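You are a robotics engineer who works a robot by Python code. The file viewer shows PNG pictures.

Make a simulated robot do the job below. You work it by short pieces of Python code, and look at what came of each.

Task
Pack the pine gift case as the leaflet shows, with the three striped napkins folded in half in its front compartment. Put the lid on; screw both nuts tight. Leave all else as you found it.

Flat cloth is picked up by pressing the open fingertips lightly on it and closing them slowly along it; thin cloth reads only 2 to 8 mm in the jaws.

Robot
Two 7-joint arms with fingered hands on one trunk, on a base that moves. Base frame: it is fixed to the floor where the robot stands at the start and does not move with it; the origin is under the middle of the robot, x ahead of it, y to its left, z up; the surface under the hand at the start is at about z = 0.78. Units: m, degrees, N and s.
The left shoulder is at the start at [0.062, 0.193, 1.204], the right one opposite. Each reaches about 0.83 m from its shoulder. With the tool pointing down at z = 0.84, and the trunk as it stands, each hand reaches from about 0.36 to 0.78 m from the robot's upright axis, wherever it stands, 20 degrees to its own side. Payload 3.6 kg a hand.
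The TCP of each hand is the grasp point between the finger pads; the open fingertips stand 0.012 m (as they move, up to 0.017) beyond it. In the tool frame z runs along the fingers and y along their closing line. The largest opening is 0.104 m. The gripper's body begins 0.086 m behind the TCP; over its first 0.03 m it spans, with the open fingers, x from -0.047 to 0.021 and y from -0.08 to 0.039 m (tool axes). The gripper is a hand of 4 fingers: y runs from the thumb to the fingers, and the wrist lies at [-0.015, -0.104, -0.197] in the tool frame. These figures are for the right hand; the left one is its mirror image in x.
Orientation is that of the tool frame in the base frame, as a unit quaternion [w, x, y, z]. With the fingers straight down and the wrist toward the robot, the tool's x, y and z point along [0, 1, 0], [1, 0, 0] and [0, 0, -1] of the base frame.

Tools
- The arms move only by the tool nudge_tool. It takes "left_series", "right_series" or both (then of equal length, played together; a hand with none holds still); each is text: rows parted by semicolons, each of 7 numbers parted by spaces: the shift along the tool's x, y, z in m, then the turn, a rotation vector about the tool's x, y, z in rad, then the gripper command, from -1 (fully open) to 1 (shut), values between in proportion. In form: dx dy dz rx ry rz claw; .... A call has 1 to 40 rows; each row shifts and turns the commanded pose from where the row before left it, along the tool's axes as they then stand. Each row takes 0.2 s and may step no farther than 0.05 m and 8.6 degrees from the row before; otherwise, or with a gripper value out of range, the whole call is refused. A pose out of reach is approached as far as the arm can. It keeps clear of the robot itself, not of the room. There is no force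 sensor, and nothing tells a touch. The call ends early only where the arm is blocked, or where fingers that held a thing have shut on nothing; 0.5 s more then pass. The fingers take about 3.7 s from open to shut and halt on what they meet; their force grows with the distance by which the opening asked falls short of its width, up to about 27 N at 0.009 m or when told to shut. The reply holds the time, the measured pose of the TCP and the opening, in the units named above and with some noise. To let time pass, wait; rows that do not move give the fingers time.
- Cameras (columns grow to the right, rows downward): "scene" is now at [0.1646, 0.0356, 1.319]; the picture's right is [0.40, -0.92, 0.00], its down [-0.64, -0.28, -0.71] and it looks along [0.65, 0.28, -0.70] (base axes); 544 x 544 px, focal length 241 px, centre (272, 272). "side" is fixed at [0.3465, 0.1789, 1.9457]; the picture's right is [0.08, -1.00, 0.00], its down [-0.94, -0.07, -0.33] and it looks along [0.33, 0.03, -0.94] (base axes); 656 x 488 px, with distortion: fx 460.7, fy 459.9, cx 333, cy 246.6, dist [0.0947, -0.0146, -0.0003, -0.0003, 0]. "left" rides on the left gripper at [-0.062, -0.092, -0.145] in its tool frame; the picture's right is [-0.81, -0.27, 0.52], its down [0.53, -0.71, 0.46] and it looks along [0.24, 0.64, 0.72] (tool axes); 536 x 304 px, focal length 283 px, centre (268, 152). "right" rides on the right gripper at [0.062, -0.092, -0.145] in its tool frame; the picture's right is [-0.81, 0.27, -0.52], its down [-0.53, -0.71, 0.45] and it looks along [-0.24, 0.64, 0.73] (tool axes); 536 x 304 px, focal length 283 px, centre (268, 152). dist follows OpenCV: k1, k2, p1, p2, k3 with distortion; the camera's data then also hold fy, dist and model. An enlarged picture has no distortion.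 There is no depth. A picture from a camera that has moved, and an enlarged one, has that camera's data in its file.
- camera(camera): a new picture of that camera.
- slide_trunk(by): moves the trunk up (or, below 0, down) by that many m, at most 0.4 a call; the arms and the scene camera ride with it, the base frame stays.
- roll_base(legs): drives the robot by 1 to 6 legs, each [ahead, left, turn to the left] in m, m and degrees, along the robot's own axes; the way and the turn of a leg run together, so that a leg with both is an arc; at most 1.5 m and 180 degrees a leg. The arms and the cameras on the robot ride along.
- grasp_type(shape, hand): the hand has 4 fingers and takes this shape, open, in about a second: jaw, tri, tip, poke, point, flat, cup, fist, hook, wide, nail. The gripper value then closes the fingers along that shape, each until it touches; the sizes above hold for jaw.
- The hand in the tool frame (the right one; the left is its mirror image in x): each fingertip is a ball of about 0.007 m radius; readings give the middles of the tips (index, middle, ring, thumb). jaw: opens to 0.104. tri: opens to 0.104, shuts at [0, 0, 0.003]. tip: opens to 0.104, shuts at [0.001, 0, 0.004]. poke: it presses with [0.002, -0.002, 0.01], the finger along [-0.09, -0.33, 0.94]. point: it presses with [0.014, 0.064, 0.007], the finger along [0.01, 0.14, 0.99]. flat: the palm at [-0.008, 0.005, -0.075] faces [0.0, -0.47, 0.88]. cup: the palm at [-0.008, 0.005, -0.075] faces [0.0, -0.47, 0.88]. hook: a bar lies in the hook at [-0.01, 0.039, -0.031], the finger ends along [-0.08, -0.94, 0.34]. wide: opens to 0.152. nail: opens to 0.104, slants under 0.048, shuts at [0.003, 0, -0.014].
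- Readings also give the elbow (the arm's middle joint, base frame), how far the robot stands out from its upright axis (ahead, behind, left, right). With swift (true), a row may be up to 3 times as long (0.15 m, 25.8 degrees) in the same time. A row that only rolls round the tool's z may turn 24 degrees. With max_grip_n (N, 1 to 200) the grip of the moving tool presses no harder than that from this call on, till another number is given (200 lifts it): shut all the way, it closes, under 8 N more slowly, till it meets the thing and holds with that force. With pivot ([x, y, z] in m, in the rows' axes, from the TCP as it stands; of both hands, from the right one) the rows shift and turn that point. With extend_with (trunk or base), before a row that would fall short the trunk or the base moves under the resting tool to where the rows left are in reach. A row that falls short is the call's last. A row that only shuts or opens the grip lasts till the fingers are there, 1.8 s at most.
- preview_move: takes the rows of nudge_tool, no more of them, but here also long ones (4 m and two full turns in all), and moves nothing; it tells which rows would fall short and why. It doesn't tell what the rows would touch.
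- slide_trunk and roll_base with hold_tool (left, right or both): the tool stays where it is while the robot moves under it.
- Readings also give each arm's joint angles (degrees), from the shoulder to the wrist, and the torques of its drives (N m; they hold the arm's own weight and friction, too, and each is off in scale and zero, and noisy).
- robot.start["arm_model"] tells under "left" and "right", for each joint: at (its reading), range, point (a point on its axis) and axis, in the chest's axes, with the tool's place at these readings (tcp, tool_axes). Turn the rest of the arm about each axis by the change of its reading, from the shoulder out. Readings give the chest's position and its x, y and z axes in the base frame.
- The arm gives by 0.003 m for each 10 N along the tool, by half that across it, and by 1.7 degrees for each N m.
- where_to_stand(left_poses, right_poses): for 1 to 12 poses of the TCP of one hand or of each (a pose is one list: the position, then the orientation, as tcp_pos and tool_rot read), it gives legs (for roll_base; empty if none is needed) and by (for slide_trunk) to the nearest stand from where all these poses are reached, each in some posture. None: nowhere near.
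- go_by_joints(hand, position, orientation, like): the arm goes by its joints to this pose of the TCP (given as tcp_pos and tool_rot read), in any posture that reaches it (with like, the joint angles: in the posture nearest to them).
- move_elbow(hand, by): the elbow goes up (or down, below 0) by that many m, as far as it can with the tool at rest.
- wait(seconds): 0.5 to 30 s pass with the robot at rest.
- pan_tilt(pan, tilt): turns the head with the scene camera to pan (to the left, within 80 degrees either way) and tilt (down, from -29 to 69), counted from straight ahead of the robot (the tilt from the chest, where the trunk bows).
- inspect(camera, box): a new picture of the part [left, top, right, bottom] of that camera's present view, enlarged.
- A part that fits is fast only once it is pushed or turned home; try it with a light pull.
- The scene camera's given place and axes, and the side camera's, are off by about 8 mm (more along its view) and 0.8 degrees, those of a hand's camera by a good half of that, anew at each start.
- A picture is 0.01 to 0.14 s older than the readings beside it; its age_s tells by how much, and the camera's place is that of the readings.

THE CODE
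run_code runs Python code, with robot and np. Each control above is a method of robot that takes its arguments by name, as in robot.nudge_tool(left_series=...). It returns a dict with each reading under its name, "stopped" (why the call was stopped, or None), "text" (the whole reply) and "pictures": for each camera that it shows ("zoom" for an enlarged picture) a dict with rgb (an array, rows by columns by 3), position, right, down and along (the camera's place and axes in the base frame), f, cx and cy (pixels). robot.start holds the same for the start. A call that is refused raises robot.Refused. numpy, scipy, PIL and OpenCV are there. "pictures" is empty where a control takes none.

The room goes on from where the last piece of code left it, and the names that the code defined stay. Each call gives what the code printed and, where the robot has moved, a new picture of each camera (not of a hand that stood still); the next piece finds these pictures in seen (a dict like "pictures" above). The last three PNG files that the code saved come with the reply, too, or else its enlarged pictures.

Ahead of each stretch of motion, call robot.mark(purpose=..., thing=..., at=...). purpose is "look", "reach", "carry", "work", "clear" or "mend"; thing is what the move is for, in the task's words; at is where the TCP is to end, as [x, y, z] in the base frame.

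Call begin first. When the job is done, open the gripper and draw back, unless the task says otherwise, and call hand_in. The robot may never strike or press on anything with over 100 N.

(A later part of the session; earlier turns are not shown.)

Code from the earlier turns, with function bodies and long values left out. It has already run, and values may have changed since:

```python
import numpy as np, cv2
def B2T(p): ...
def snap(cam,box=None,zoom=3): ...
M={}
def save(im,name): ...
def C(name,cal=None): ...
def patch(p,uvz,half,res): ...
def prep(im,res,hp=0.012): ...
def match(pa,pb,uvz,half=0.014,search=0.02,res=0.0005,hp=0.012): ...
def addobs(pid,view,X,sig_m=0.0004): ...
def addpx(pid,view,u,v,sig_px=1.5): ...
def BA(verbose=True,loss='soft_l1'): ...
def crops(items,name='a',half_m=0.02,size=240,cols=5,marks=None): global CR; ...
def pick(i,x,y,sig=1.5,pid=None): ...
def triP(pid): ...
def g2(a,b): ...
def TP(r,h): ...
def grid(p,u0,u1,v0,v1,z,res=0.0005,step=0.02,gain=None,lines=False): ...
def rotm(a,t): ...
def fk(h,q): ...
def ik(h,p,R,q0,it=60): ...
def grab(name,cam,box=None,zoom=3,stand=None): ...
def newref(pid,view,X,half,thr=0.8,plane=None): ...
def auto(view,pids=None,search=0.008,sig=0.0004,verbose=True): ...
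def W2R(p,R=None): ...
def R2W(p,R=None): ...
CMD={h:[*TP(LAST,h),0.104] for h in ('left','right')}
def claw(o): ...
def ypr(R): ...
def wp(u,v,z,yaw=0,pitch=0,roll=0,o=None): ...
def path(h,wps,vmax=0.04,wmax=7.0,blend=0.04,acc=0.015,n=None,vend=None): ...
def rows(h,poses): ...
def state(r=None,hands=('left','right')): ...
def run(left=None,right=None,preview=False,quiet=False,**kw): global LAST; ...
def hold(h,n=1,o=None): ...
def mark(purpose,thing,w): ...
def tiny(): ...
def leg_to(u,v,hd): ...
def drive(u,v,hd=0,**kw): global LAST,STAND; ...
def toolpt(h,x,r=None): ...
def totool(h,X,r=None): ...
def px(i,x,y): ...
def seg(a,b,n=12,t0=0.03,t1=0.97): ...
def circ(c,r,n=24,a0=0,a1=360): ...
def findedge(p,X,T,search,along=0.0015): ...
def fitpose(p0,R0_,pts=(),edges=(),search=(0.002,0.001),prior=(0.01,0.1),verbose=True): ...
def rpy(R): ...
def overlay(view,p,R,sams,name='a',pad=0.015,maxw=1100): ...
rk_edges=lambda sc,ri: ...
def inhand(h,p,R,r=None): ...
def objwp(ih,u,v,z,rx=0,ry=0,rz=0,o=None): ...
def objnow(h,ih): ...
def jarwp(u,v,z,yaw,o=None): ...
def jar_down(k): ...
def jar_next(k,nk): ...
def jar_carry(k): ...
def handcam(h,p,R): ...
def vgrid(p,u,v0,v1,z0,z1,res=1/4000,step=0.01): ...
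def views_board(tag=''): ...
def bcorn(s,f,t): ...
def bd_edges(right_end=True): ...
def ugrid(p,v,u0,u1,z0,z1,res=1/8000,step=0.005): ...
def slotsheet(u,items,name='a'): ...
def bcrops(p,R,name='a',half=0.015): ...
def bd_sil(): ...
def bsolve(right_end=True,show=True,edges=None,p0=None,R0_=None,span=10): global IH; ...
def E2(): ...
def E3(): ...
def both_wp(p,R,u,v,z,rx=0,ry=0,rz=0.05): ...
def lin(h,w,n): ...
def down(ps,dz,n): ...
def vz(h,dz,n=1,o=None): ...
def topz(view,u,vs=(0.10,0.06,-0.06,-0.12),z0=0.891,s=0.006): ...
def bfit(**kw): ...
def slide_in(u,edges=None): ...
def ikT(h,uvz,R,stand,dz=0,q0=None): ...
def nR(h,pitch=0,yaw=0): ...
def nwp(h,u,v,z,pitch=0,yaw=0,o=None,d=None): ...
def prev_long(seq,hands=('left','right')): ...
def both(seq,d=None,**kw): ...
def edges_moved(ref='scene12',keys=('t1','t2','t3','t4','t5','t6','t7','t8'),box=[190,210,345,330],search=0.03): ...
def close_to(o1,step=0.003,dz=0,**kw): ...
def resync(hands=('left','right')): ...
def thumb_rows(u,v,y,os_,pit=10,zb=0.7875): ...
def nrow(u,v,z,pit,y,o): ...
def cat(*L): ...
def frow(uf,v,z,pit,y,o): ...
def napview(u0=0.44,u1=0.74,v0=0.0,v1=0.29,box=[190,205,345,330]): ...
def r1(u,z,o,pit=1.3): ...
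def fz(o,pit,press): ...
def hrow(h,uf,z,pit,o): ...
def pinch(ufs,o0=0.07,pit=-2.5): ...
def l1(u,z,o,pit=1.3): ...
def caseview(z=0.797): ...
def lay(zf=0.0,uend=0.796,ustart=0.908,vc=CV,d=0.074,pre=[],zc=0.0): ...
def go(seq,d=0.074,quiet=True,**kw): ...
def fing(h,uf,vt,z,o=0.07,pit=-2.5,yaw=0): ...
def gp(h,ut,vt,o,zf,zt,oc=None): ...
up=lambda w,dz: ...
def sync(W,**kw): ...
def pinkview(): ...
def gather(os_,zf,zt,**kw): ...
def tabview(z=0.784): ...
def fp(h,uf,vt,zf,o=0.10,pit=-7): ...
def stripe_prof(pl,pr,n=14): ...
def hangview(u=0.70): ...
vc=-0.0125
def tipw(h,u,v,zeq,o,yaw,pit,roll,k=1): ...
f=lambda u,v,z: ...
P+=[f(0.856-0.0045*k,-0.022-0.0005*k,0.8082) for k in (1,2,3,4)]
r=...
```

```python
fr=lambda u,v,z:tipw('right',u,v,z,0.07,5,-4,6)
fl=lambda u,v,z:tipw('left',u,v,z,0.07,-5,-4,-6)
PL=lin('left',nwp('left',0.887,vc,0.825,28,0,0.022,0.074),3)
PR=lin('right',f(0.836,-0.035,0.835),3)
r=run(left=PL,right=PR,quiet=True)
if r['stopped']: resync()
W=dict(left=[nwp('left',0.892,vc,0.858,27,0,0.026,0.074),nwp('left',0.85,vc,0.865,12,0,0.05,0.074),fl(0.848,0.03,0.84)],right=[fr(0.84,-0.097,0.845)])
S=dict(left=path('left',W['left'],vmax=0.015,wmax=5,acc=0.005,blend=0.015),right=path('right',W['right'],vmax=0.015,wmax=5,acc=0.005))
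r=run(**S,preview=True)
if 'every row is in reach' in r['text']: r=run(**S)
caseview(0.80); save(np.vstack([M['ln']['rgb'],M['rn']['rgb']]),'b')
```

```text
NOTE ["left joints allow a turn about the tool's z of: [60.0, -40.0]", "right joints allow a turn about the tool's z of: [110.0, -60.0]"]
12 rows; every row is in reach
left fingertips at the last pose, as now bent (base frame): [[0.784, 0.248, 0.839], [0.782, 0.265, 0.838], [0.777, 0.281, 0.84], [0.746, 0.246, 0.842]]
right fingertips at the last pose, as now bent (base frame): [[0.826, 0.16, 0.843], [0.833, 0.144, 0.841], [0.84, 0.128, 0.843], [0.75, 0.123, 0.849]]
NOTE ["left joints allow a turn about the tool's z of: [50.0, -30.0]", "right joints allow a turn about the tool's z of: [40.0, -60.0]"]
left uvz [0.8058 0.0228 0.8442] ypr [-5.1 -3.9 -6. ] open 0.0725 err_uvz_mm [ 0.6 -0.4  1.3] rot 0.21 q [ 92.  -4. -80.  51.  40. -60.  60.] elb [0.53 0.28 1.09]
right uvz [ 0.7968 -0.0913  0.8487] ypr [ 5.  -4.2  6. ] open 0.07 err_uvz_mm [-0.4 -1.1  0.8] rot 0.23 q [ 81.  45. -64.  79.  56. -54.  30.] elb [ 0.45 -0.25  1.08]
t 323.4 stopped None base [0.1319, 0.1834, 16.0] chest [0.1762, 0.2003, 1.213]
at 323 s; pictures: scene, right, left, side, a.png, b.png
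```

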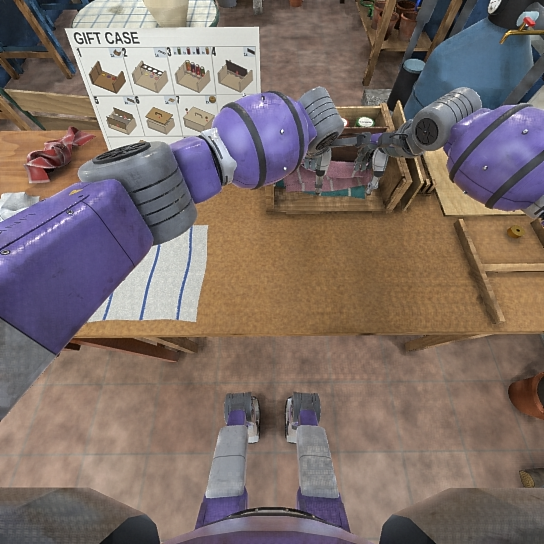

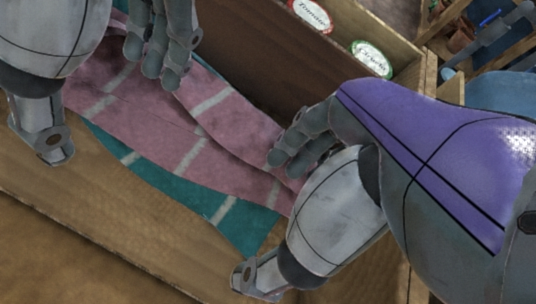

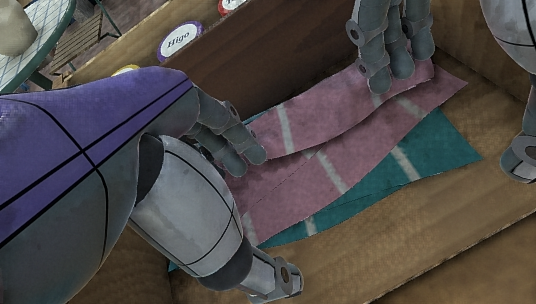

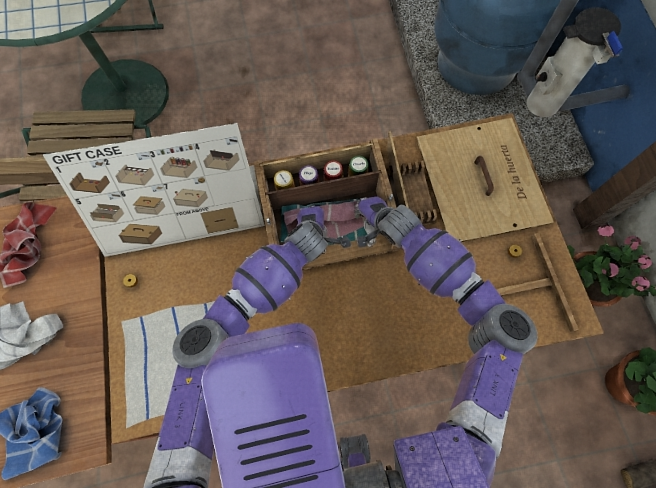

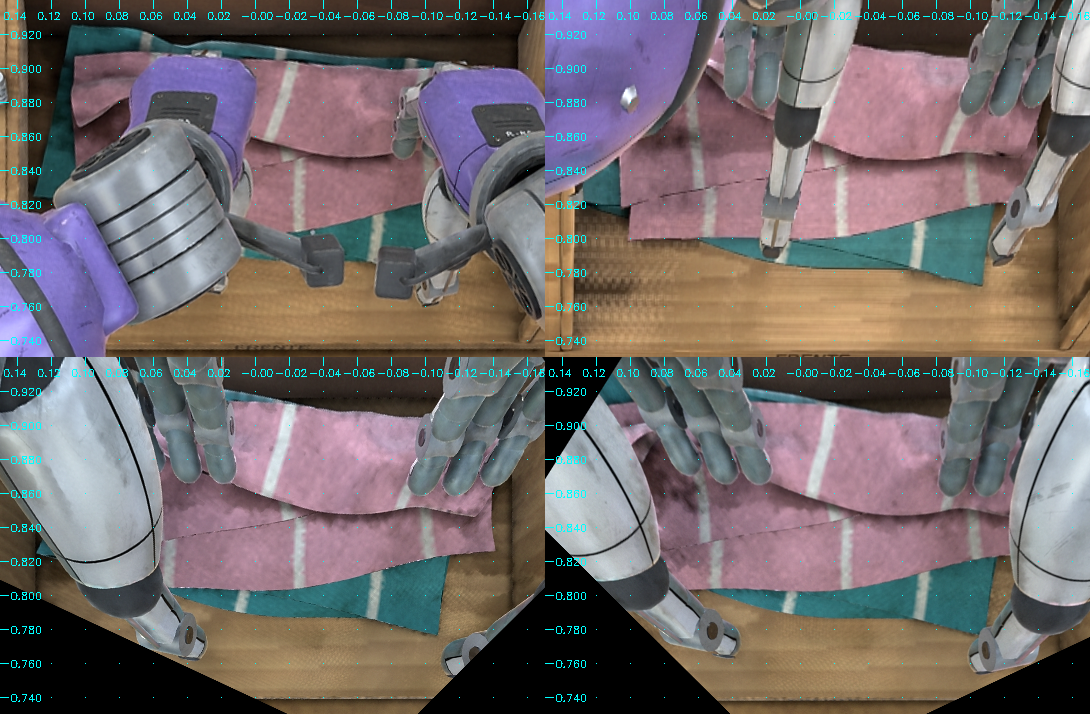

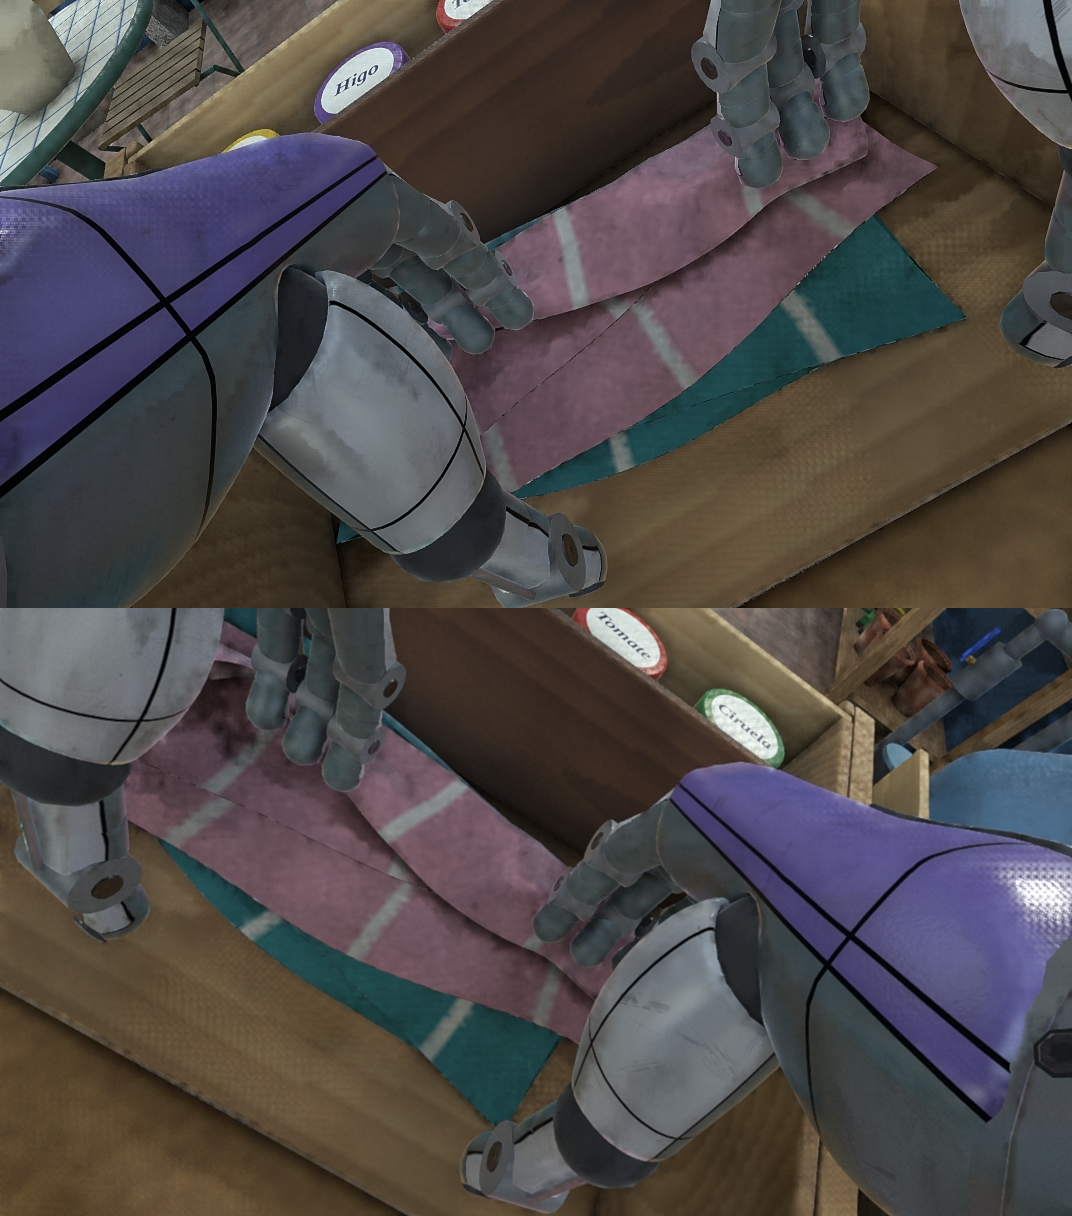

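```python
ZE=0.8052
P=path('left',[fl(0.847,0.024,0.82),fl(0.847,0.024,ZE)],vmax=0.012,acc=0.005,vend=0.002,blend=0.01)
P+=[fl(0.847-0.0045*k,0.024-0.001*k,ZE) for k in range(1,6)]
r=run(left=P); print(r['left_fingertips'])
caseview(0.80); save(np.vstack([M['ln']['rgb'],M['rn']['rgb']]),'b')
```

```text
NOTE ["left joints allow a turn about the tool's z of: [40.0, -30.0]"]
left uvz [0.7825 0.0125 0.8098] ypr [-5.2 -3.5 -6. ] open 0.0725 err_uvz_mm [0.8 0.2 1.7] rot 0.52 q [ 89.  -4. -86.  53.  38. -58.  66.] elb [0.52 0.28 1.07]
t 326.4 stopped None base [0.1319, 0.1834, 16.0] chest [0.176, 0.2003, 1.2134]
[[-0.0061, 0.0424, 0.0045], [0.0109, 0.0416, 0.0043], [0.0271, 0.0417, -0.0001], [-0.0003, -0.0432, 0.0024]]
at 326 s; pictures: scene, left, side, a.png, b.png
```

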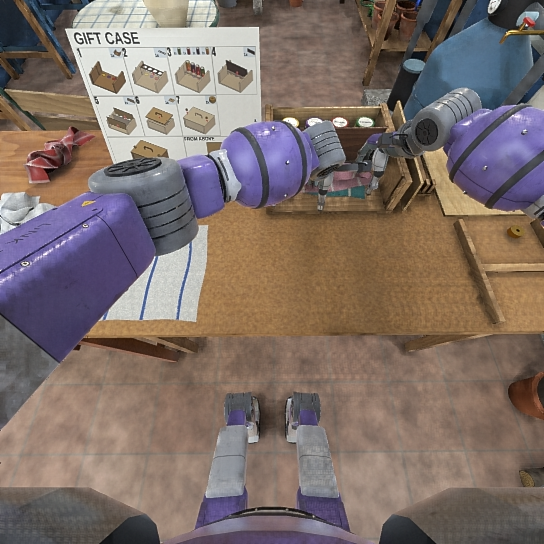

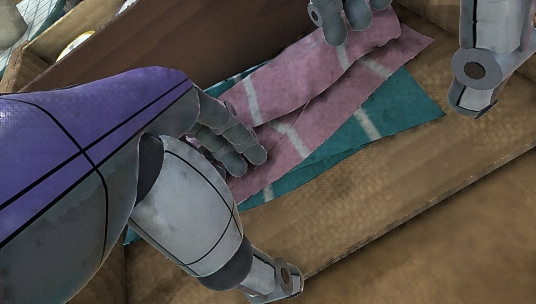

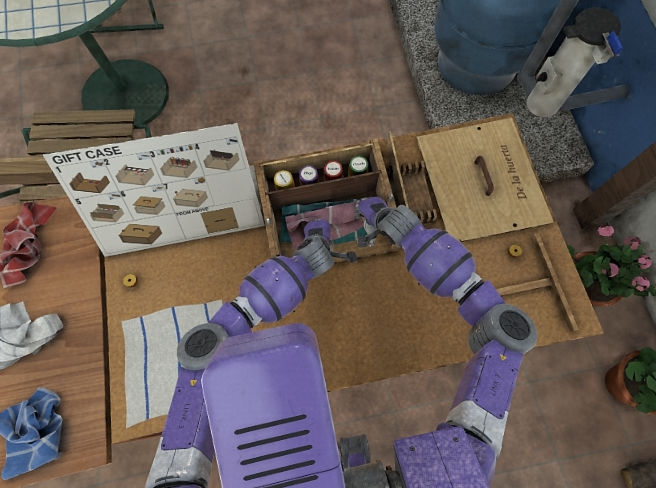

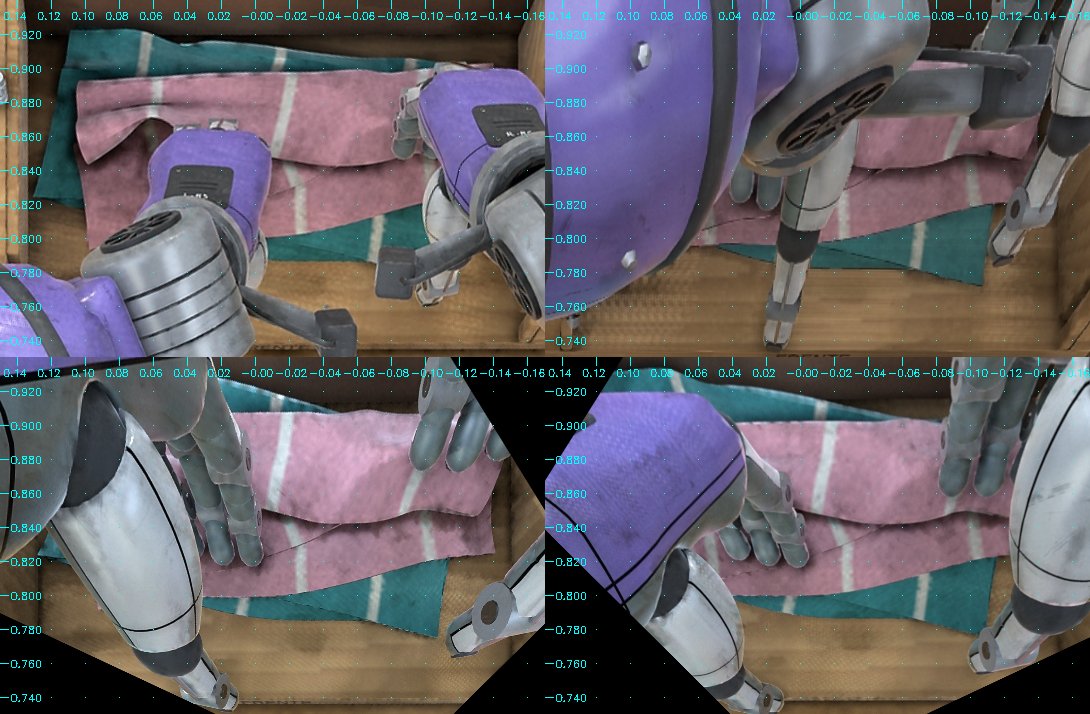

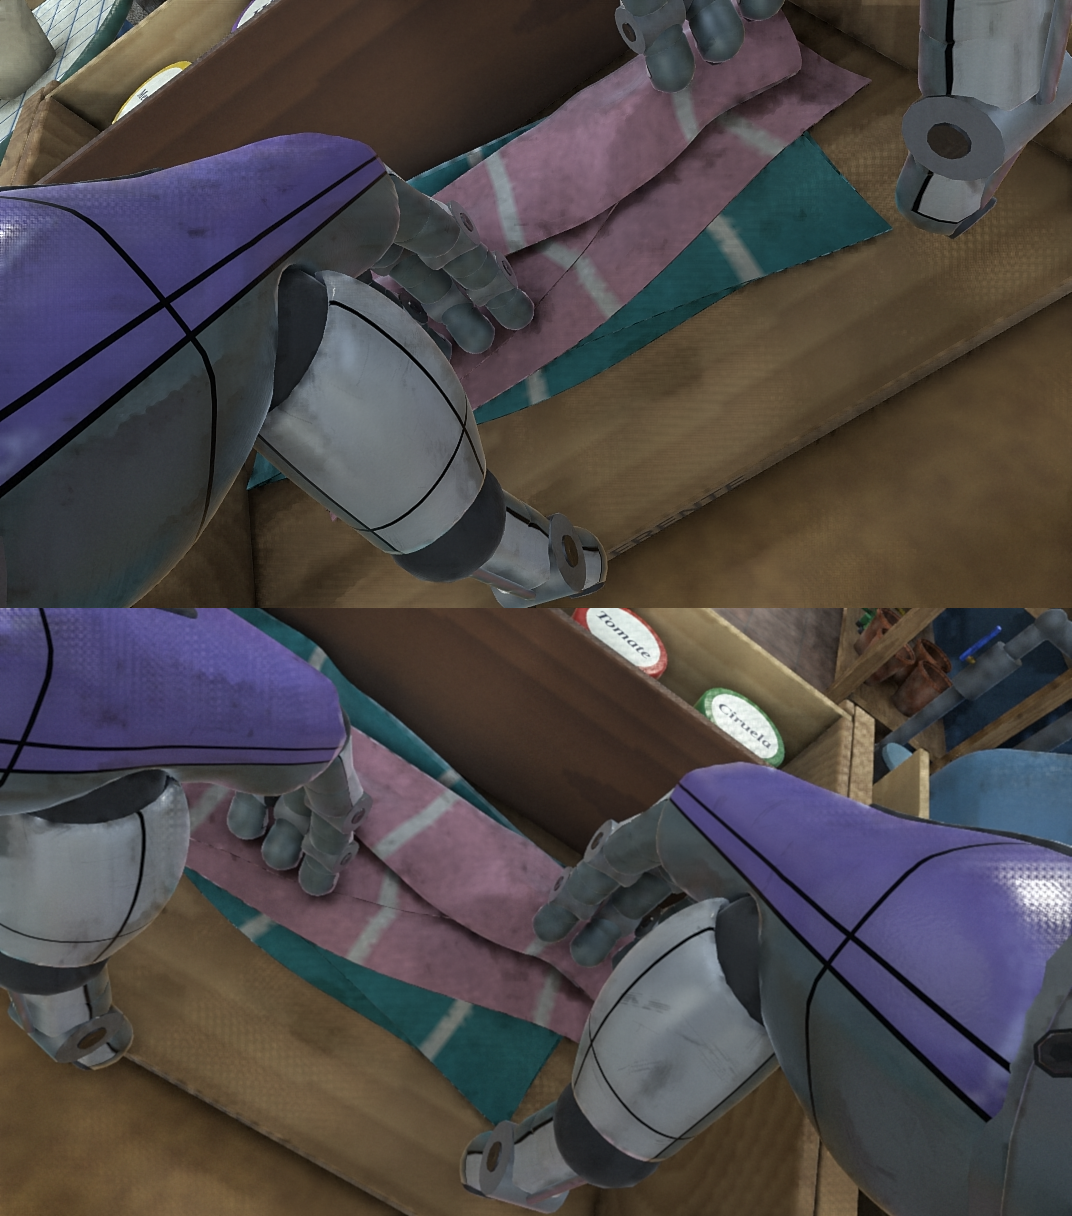

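```python
PL=path('left',[fl(0.826,0.02,0.835),fl(0.85,0.066,0.845)],vmax=0.015,acc=0.005,blend=0.012)
PR=path('right',[fr(0.832,-0.099,0.82),fr(0.832,-0.099,0.8042)],vmax=0.012,acc=0.005,vend=0.002,blend=0.01)
PR+=[fr(0.832-0.0047*k,-0.099+0.001*k,0.8042) for k in range(1,9)]
r=run(left=PL,right=PR); print(r['right_fingertips'])
caseview(0.80); save(np.vstack([M['ln']['rgb'],M['rn']['rgb']]),'b')
```

```text
NOTE ["left joints allow a turn about the tool's z of: [60.0, -40.0]", "right joints allow a turn about the tool's z of: [50.0, -80.0]"]
left uvz [0.8076 0.0593 0.8492] ypr [-5.1 -3.9 -6. ] open 0.0722 err_uvz_mm [0.4 0.1 1.3] rot 0.21 q [ 93.   4. -83.  60.  43. -60.  61.] elb [0.54 0.32 1.09]
right uvz [ 0.753  -0.0849  0.8093] ypr [ 5.  -3.8  5.9] open 0.0703 err_uvz_mm [ 1.4 -0.7  2.2] rot 0.26 q [ 74.  49. -66.  88.  49. -50.  39.] elb [ 0.42 -0.27  1.07]
t 329.8 stopped None base [0.1319, 0.1834, 16.0] chest [0.1761, 0.2005, 1.2129]
[[0.0053, 0.0418, 0.0041], [-0.011, 0.0422, 0.0042], [-0.0278, 0.0434, 0.0003], [0.0002, -0.0438, 0.003]]
at 330 s; pictures: scene, right, left, side, a.png, b.png
```

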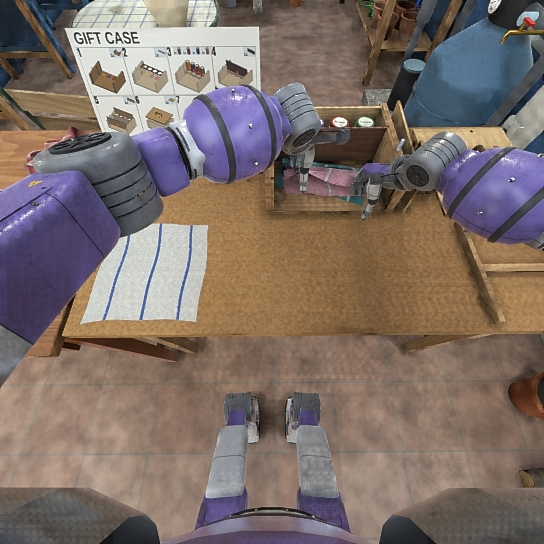

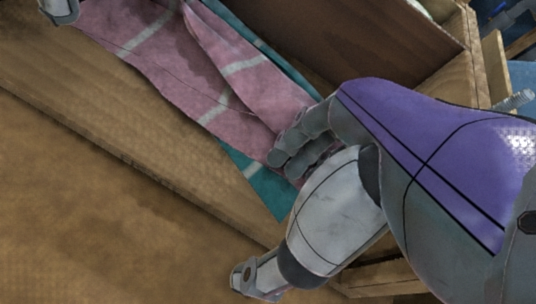

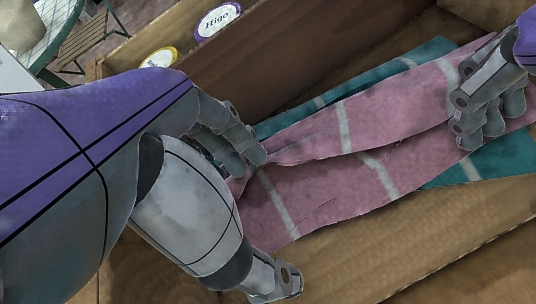

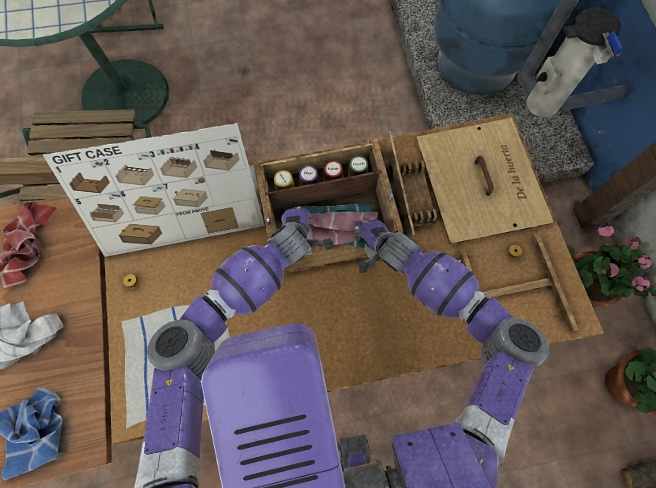

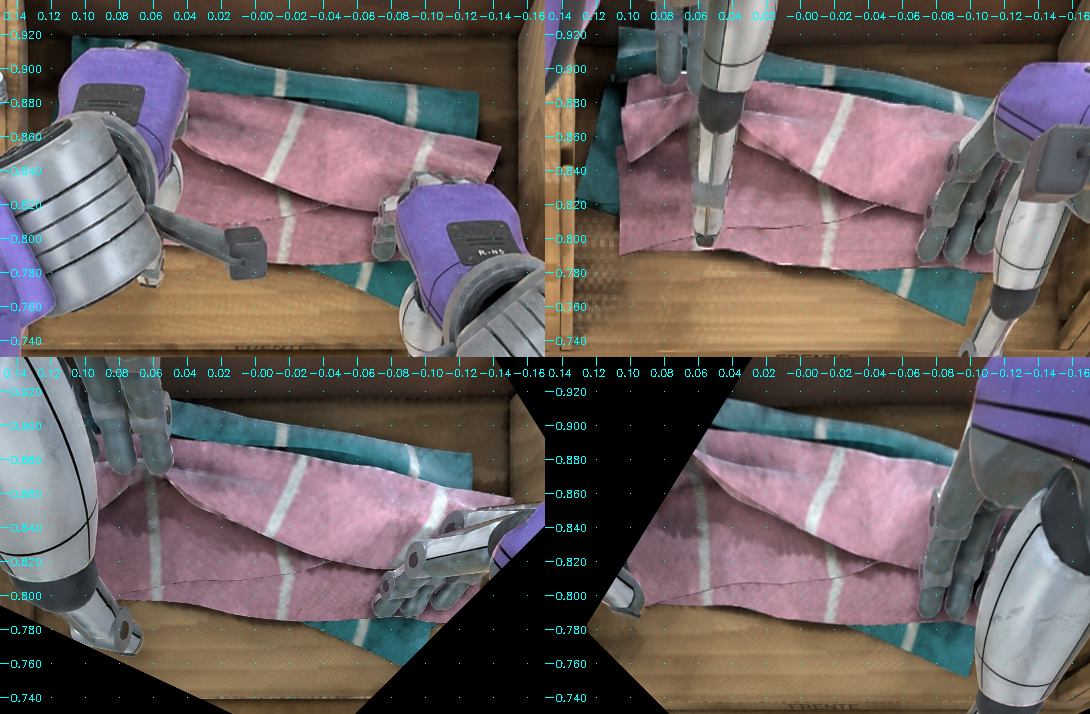

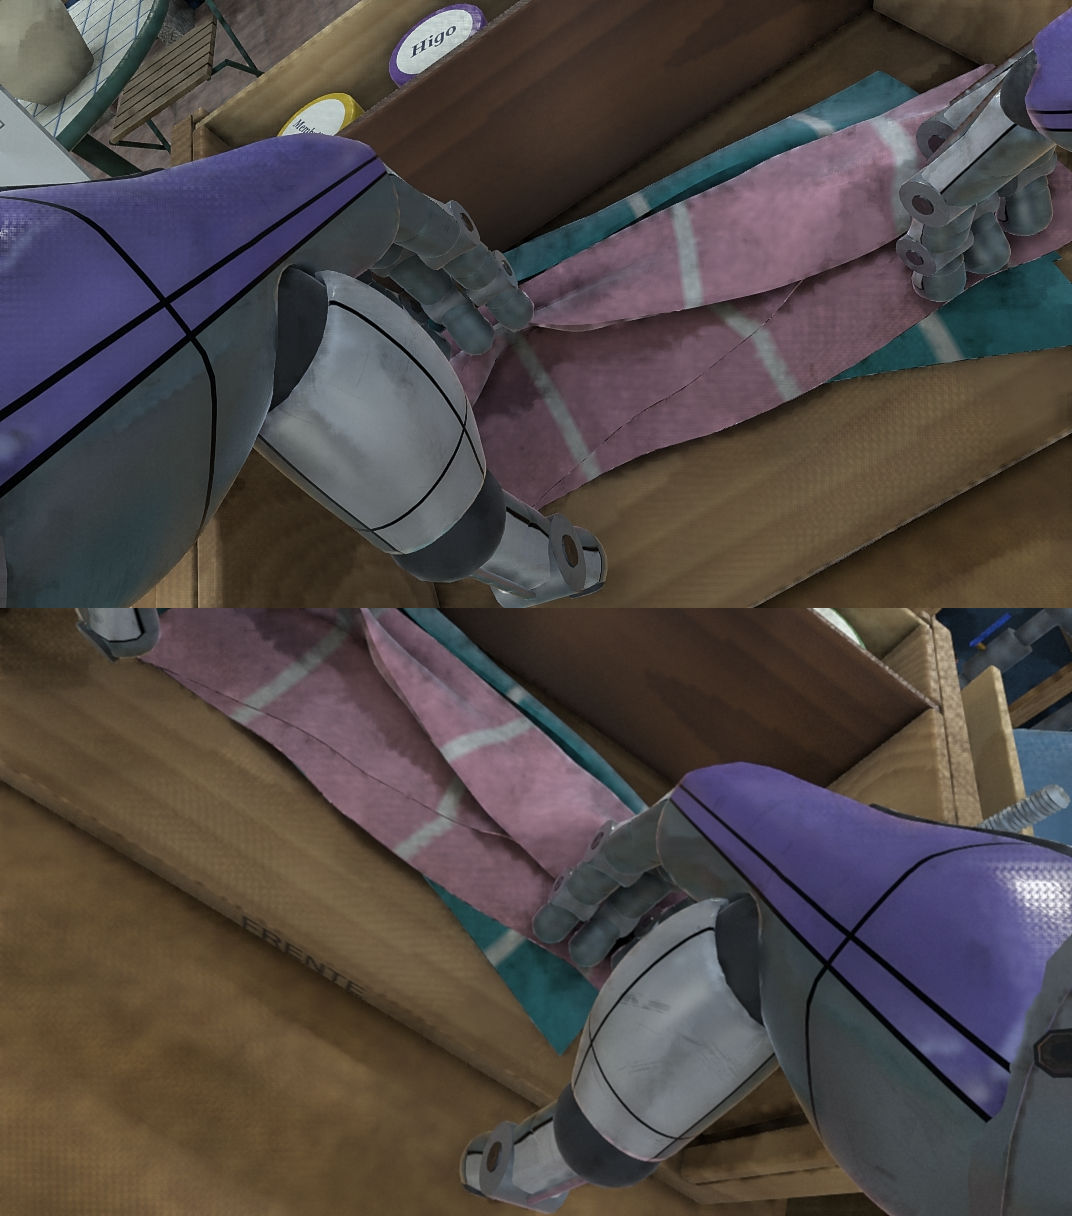

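```python
fr2=lambda u,v,z:tipw('right',u,v,z,0.09,10,-3,6)
fl2=lambda u,v,z:tipw('left',u,v,z,0.09,-10,-3,-6)
ZE=0.8066
W=dict(left=[fl2(0.856,0.033,0.835),fl2(0.858,0.03,0.82),fl2(0.858,0.03,ZE)],right=[(*fr(0.797,-0.091,0.828)[:2],0.09),fr2(0.824,-0.093,0.83),fr2(0.825,-0.093,0.818),fr2(0.825,-0.093,ZE)])
S=sync(W,vmax=0.013,acc=0.005,vend=0.002,blend=0.01)
n=12
for k in range(1,n+1):
    S['left'].append(fl2(0.858+0.036*k/n,0.03,ZE)); S['right'].append(fr2(0.825+0.066*k/n,-0.093,ZE))
r=run(**S,preview=True)
if 'every row is in reach' in r['text']: r=run(**S); print(r['left_fingertips'],r['right_fingertips'])
caseview(0.80); save(np.vstack([M['ln']['rgb'],M['rn']['rgb']]),'b')
```

```text
21 rows; every row is in reach
left fingertips at the last pose, as now bent (base frame): [[0.84, 0.264, 0.805], [0.838, 0.281, 0.803], [0.836, 0.297, 0.805], [0.755, 0.261, 0.809]]
right fingertips at the last pose, as now bent (base frame): [[0.864, 0.173, 0.804], [0.871, 0.158, 0.803], [0.88, 0.143, 0.805], [0.79, 0.13, 0.809]]
NOTE ["left joints allow a turn about the tool's z of: [10.0, 0.0]", "right joints allow a turn about the tool's z of: [70.0, -30.0]"]
left uvz [0.8402 0.0285 0.8107] ypr [-9.9 -3.  -5.9] open 0.092 err_uvz_mm [-0.6 -0.2  1.4] rot 0.12 q [ 92. -15. -79.  21.  51. -43.  38.] elb [0.52 0.22 1.1 ]
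right uvz [ 0.8375 -0.0922  0.8106] ypr [ 9.8 -2.9  5.9] open 0.0915 err_uvz_mm [-0.3 -0.5  1.3] rot 0.27 q [ 82.  35. -64.  59.  64. -46.  12.] elb [ 0.47 -0.21  1.07]
t 334.4 stopped None base [0.132, 0.1834, 16.0] chest [0.176, 0.2004, 1.2129]
[[-0.0059, 0.0516, 0.0042], [0.0113, 0.0522, 0.005], [0.0271, 0.0517, 0.0006], [-0.0004, -0.0532, 0.0036]] [[0.0046, 0.0507, 0.004], [-0.0108, 0.0521, 0.0038], [-0.0285, 0.0528, 0.0], [-0.0001, -0.0533, 0.0036]]
at 335 s; pictures: scene, right, left, side, a.png, b.png
```

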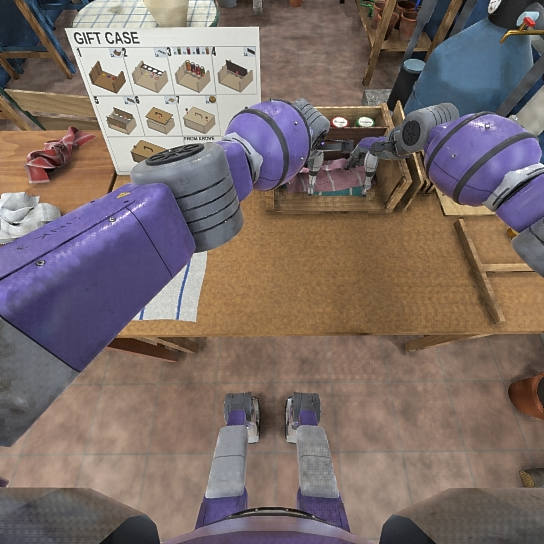

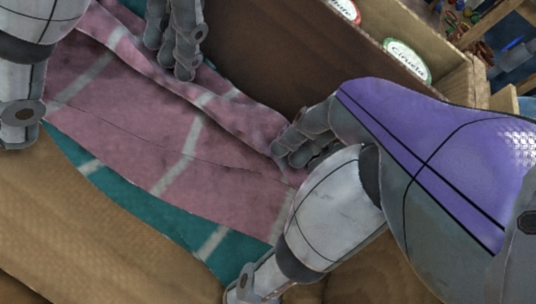

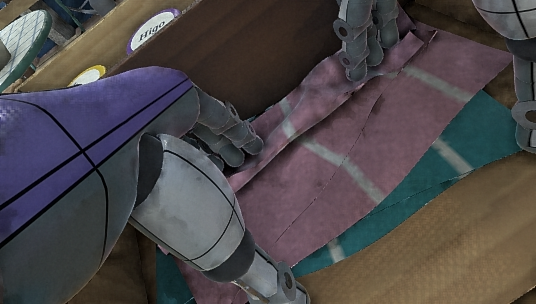

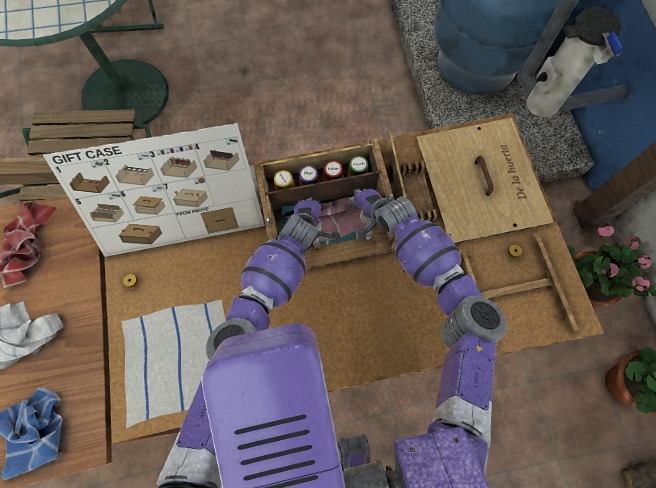

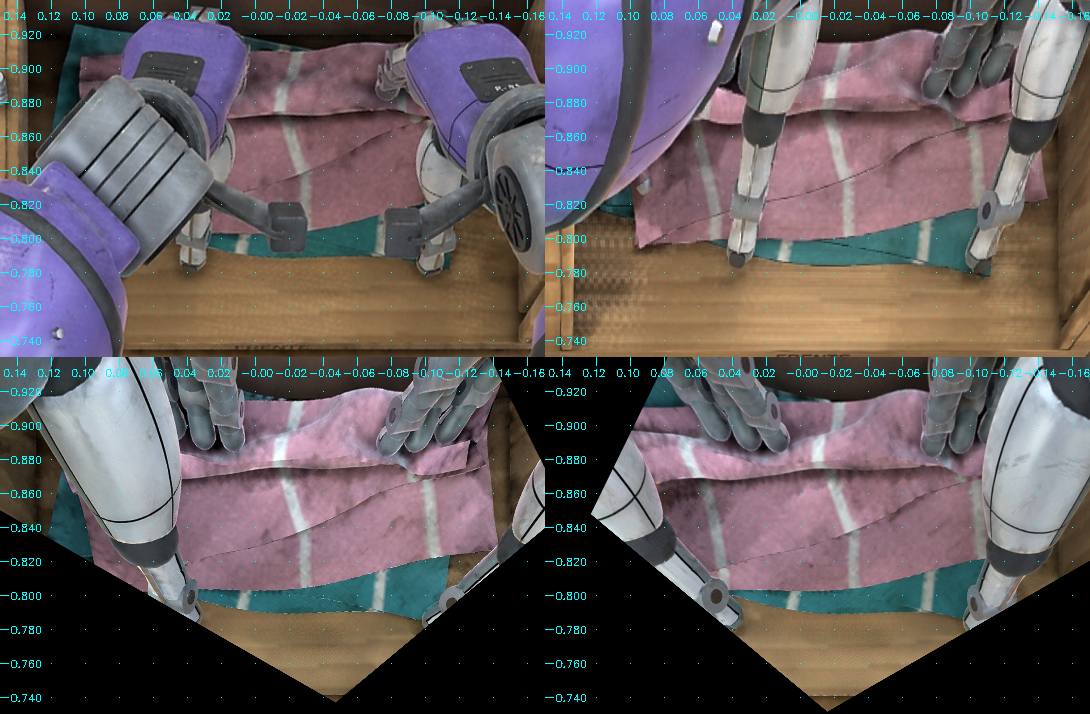

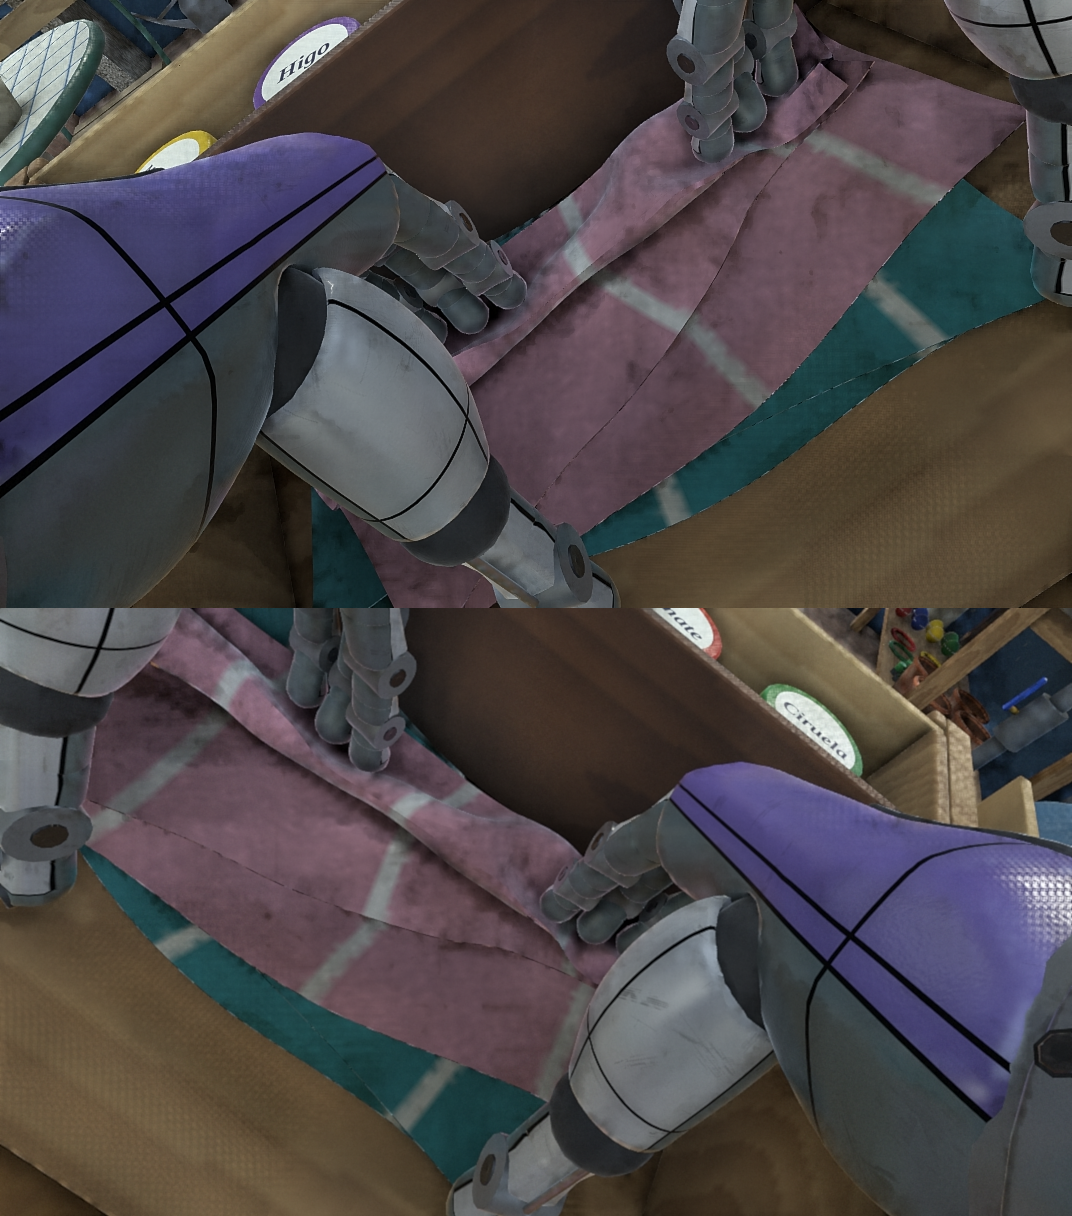

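```python
f=lambda u,v,z:tipw('right',u,v,z,0.09,14,-3,6)
ZE=0.8050
P=path('right',[fr2(0.891,-0.093,0.828),f(0.866,-0.068,0.832),f(0.862,-0.066,0.818),f(0.864,-0.066,ZE)],vmax=0.013,acc=0.005,vend=0.002,blend=0.008)
P+=[f(0.864-0.0045*k,-0.066-0.0003*k,ZE) for k in range(1,10)]
r=run(right=P,preview=True)
if 'every row is in reach' in r['text']: r=run(right=P); print(r['right_fingertips'])
caseview(0.80); save(np.vstack([M['ln']['rgb'],M['rn']['rgb']]),'b')
```

```text
19 rows; every row is in reach
right fingertips at the last pose, as now bent (base frame): [[0.8, 0.182, 0.802], [0.81, 0.168, 0.802], [0.818, 0.153, 0.803], [0.713, 0.124, 0.808]]
NOTE ["right joints allow a turn about the tool's z of: [50.0, -70.0]"]
right uvz [ 0.7705 -0.0709  0.8098] ypr [13.8 -2.8  6.1] open 0.0912 err_uvz_mm [0.2 0.3 2.1] rot 0.29 q [ 76.  46. -66.  82.  57. -47.  24.] elb [ 0.43 -0.26  1.06]
t 338.7 stopped None base [0.1319, 0.1834, 16.0] chest [0.1762, 0.2005, 1.2125]
[[0.0046, 0.0507, 0.004], [-0.0106, 0.0515, 0.004], [-0.0285, 0.0528, 0.0], [-0.0001, -0.0533, 0.0036]]
at 339 s; pictures: scene, right, side, a.png, b.png
```

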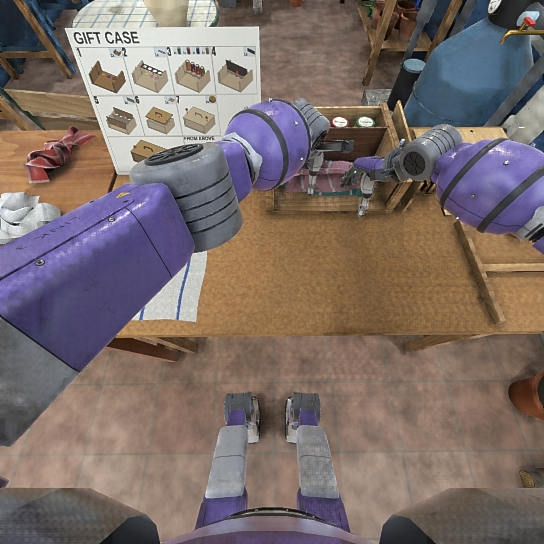

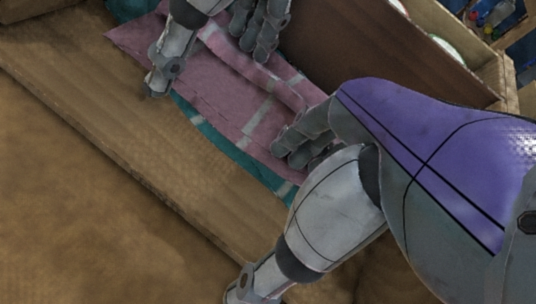

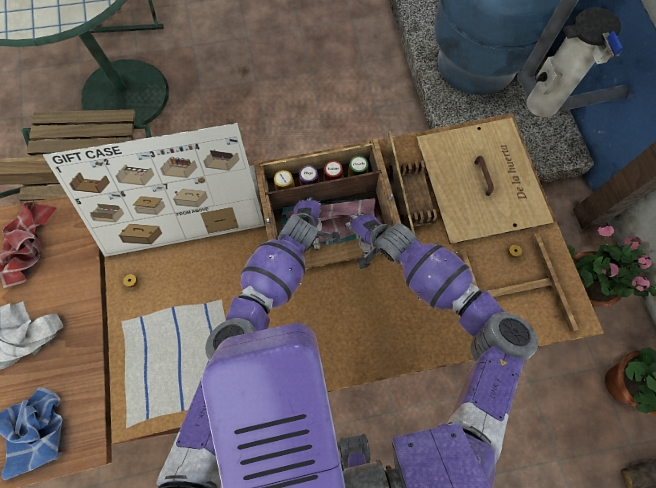

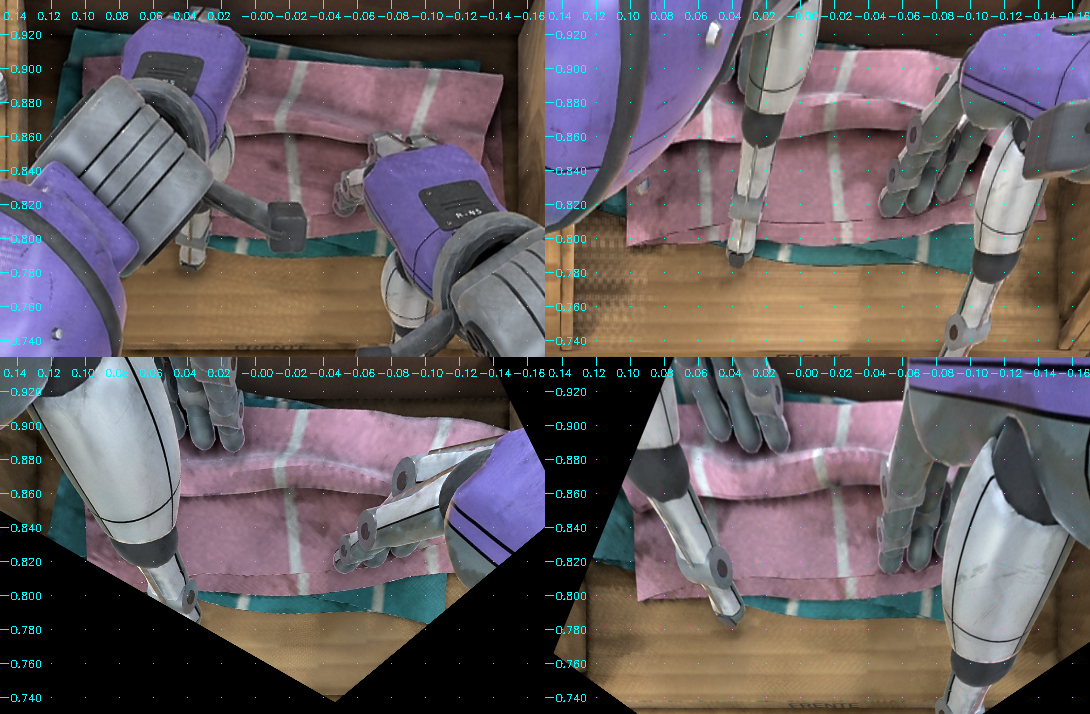

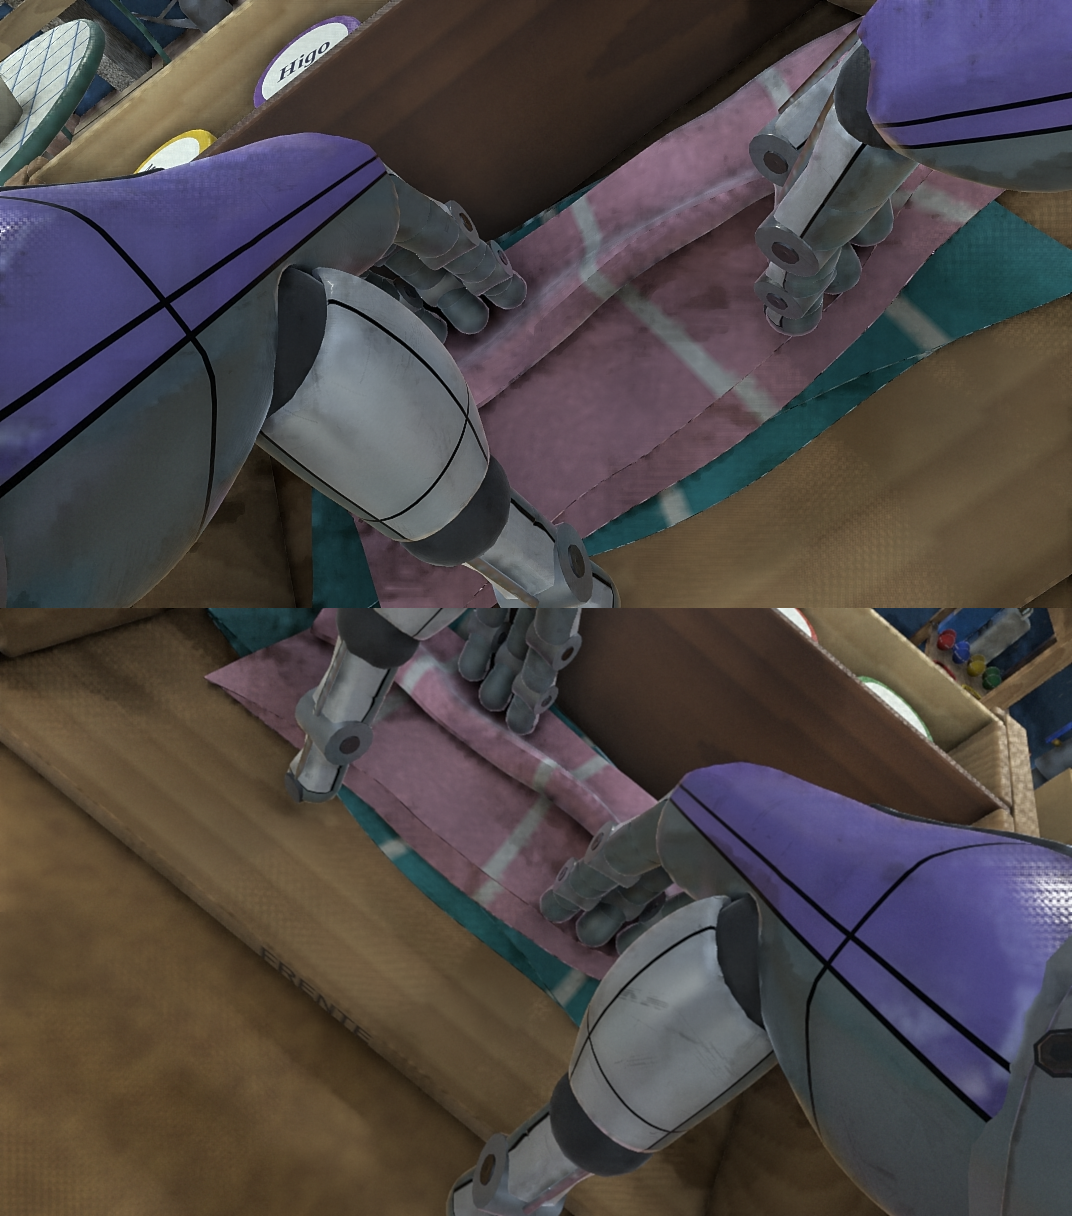

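```python
P=[f(0.8235-0.004*k,-0.0687,ZE) for k in range(1,5)]
r=run(right=P,quiet=True)
mark('clear','pink napkin',fp('right',0.70,-0.06,0.85,0.09,0))
W=dict(left=[fl2(0.89,0.032,0.84),fp('left',0.80,0.055,0.86,0.10,0),fp('left',0.70,0.085,0.86,0.10,0)],right=[f(0.806,-0.069,0.835),fp('right',0.76,-0.075,0.86,0.10,0),fp('right',0.70,-0.065,0.86,0.10,0)])
S=sync(W,vmax=0.025,acc=0.006,blend=0.02)
r=run(**S,preview=True)
if 'every row is in reach' in r['text']: r=run(**S)
grab('dn','side',[250,170,415,285],4); save(grid(C('dn'),0.73,0.94,-0.17,0.15,0.80,1/2500),'c')
grab('ln','left',None,2); grab('rn','right',None,2); save(np.vstack([M['ln']['rgb'],M['rn']['rgb']]),'b')
grab('dw','side',[110,285,250,440],4); grab('sw','scene',[70,210,225,335],4)
save(np.hstack([grid(C(vw),0.43,0.74,0.28,0.58,0.781,1/2000,step=0.02) for vw in ('dw','sw')]),'a')
```

```text
NOTE ["right joints allow a turn about the tool's z of: [50.0, -70.0]"]
13 rows; every row is in reach
left fingertips at the last pose, as now bent (base frame): [[0.643, 0.268, 0.857], [0.64, 0.284, 0.856], [0.636, 0.3, 0.858], [0.539, 0.253, 0.857]]
right fingertips at the last pose, as now bent (base frame): [[0.68, 0.145, 0.858], [0.687, 0.129, 0.856], [0.693, 0.113, 0.858], [0.584, 0.1, 0.858]]
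NOTE ["left joints allow a turn about the tool's z of: [60.0, -100.0]", "right joints allow a turn about the tool's z of: [120.0, -210.0]"]
left uvz [0.6415 0.085  0.8609] ypr [-5.   0.2 -5.9] open 0.0958 err_uvz_mm [-0.5 -0.   0.9] rot 0.25 q [ 87.  21. -89. 111.  26. -83.  89.] elb [0.51 0.42 1.07]
right uvz [ 0.6423 -0.0653  0.8614] ypr [ 5.1 -0.   5.9] open 0.1015 err_uvz_mm [ 0.3 -0.3  1.4] rot 0.15 q [ 65.  65. -62. 123.  36. -58.  60.] elb [ 0.35 -0.32  1.1 ]
t 343.3 stopped None base [0.1319, 0.1834, 16.0] chest [0.1761, 0.2003, 1.2135]
at 343 s; pictures: scene, right, left, side, c.png, b.png, a.png
```

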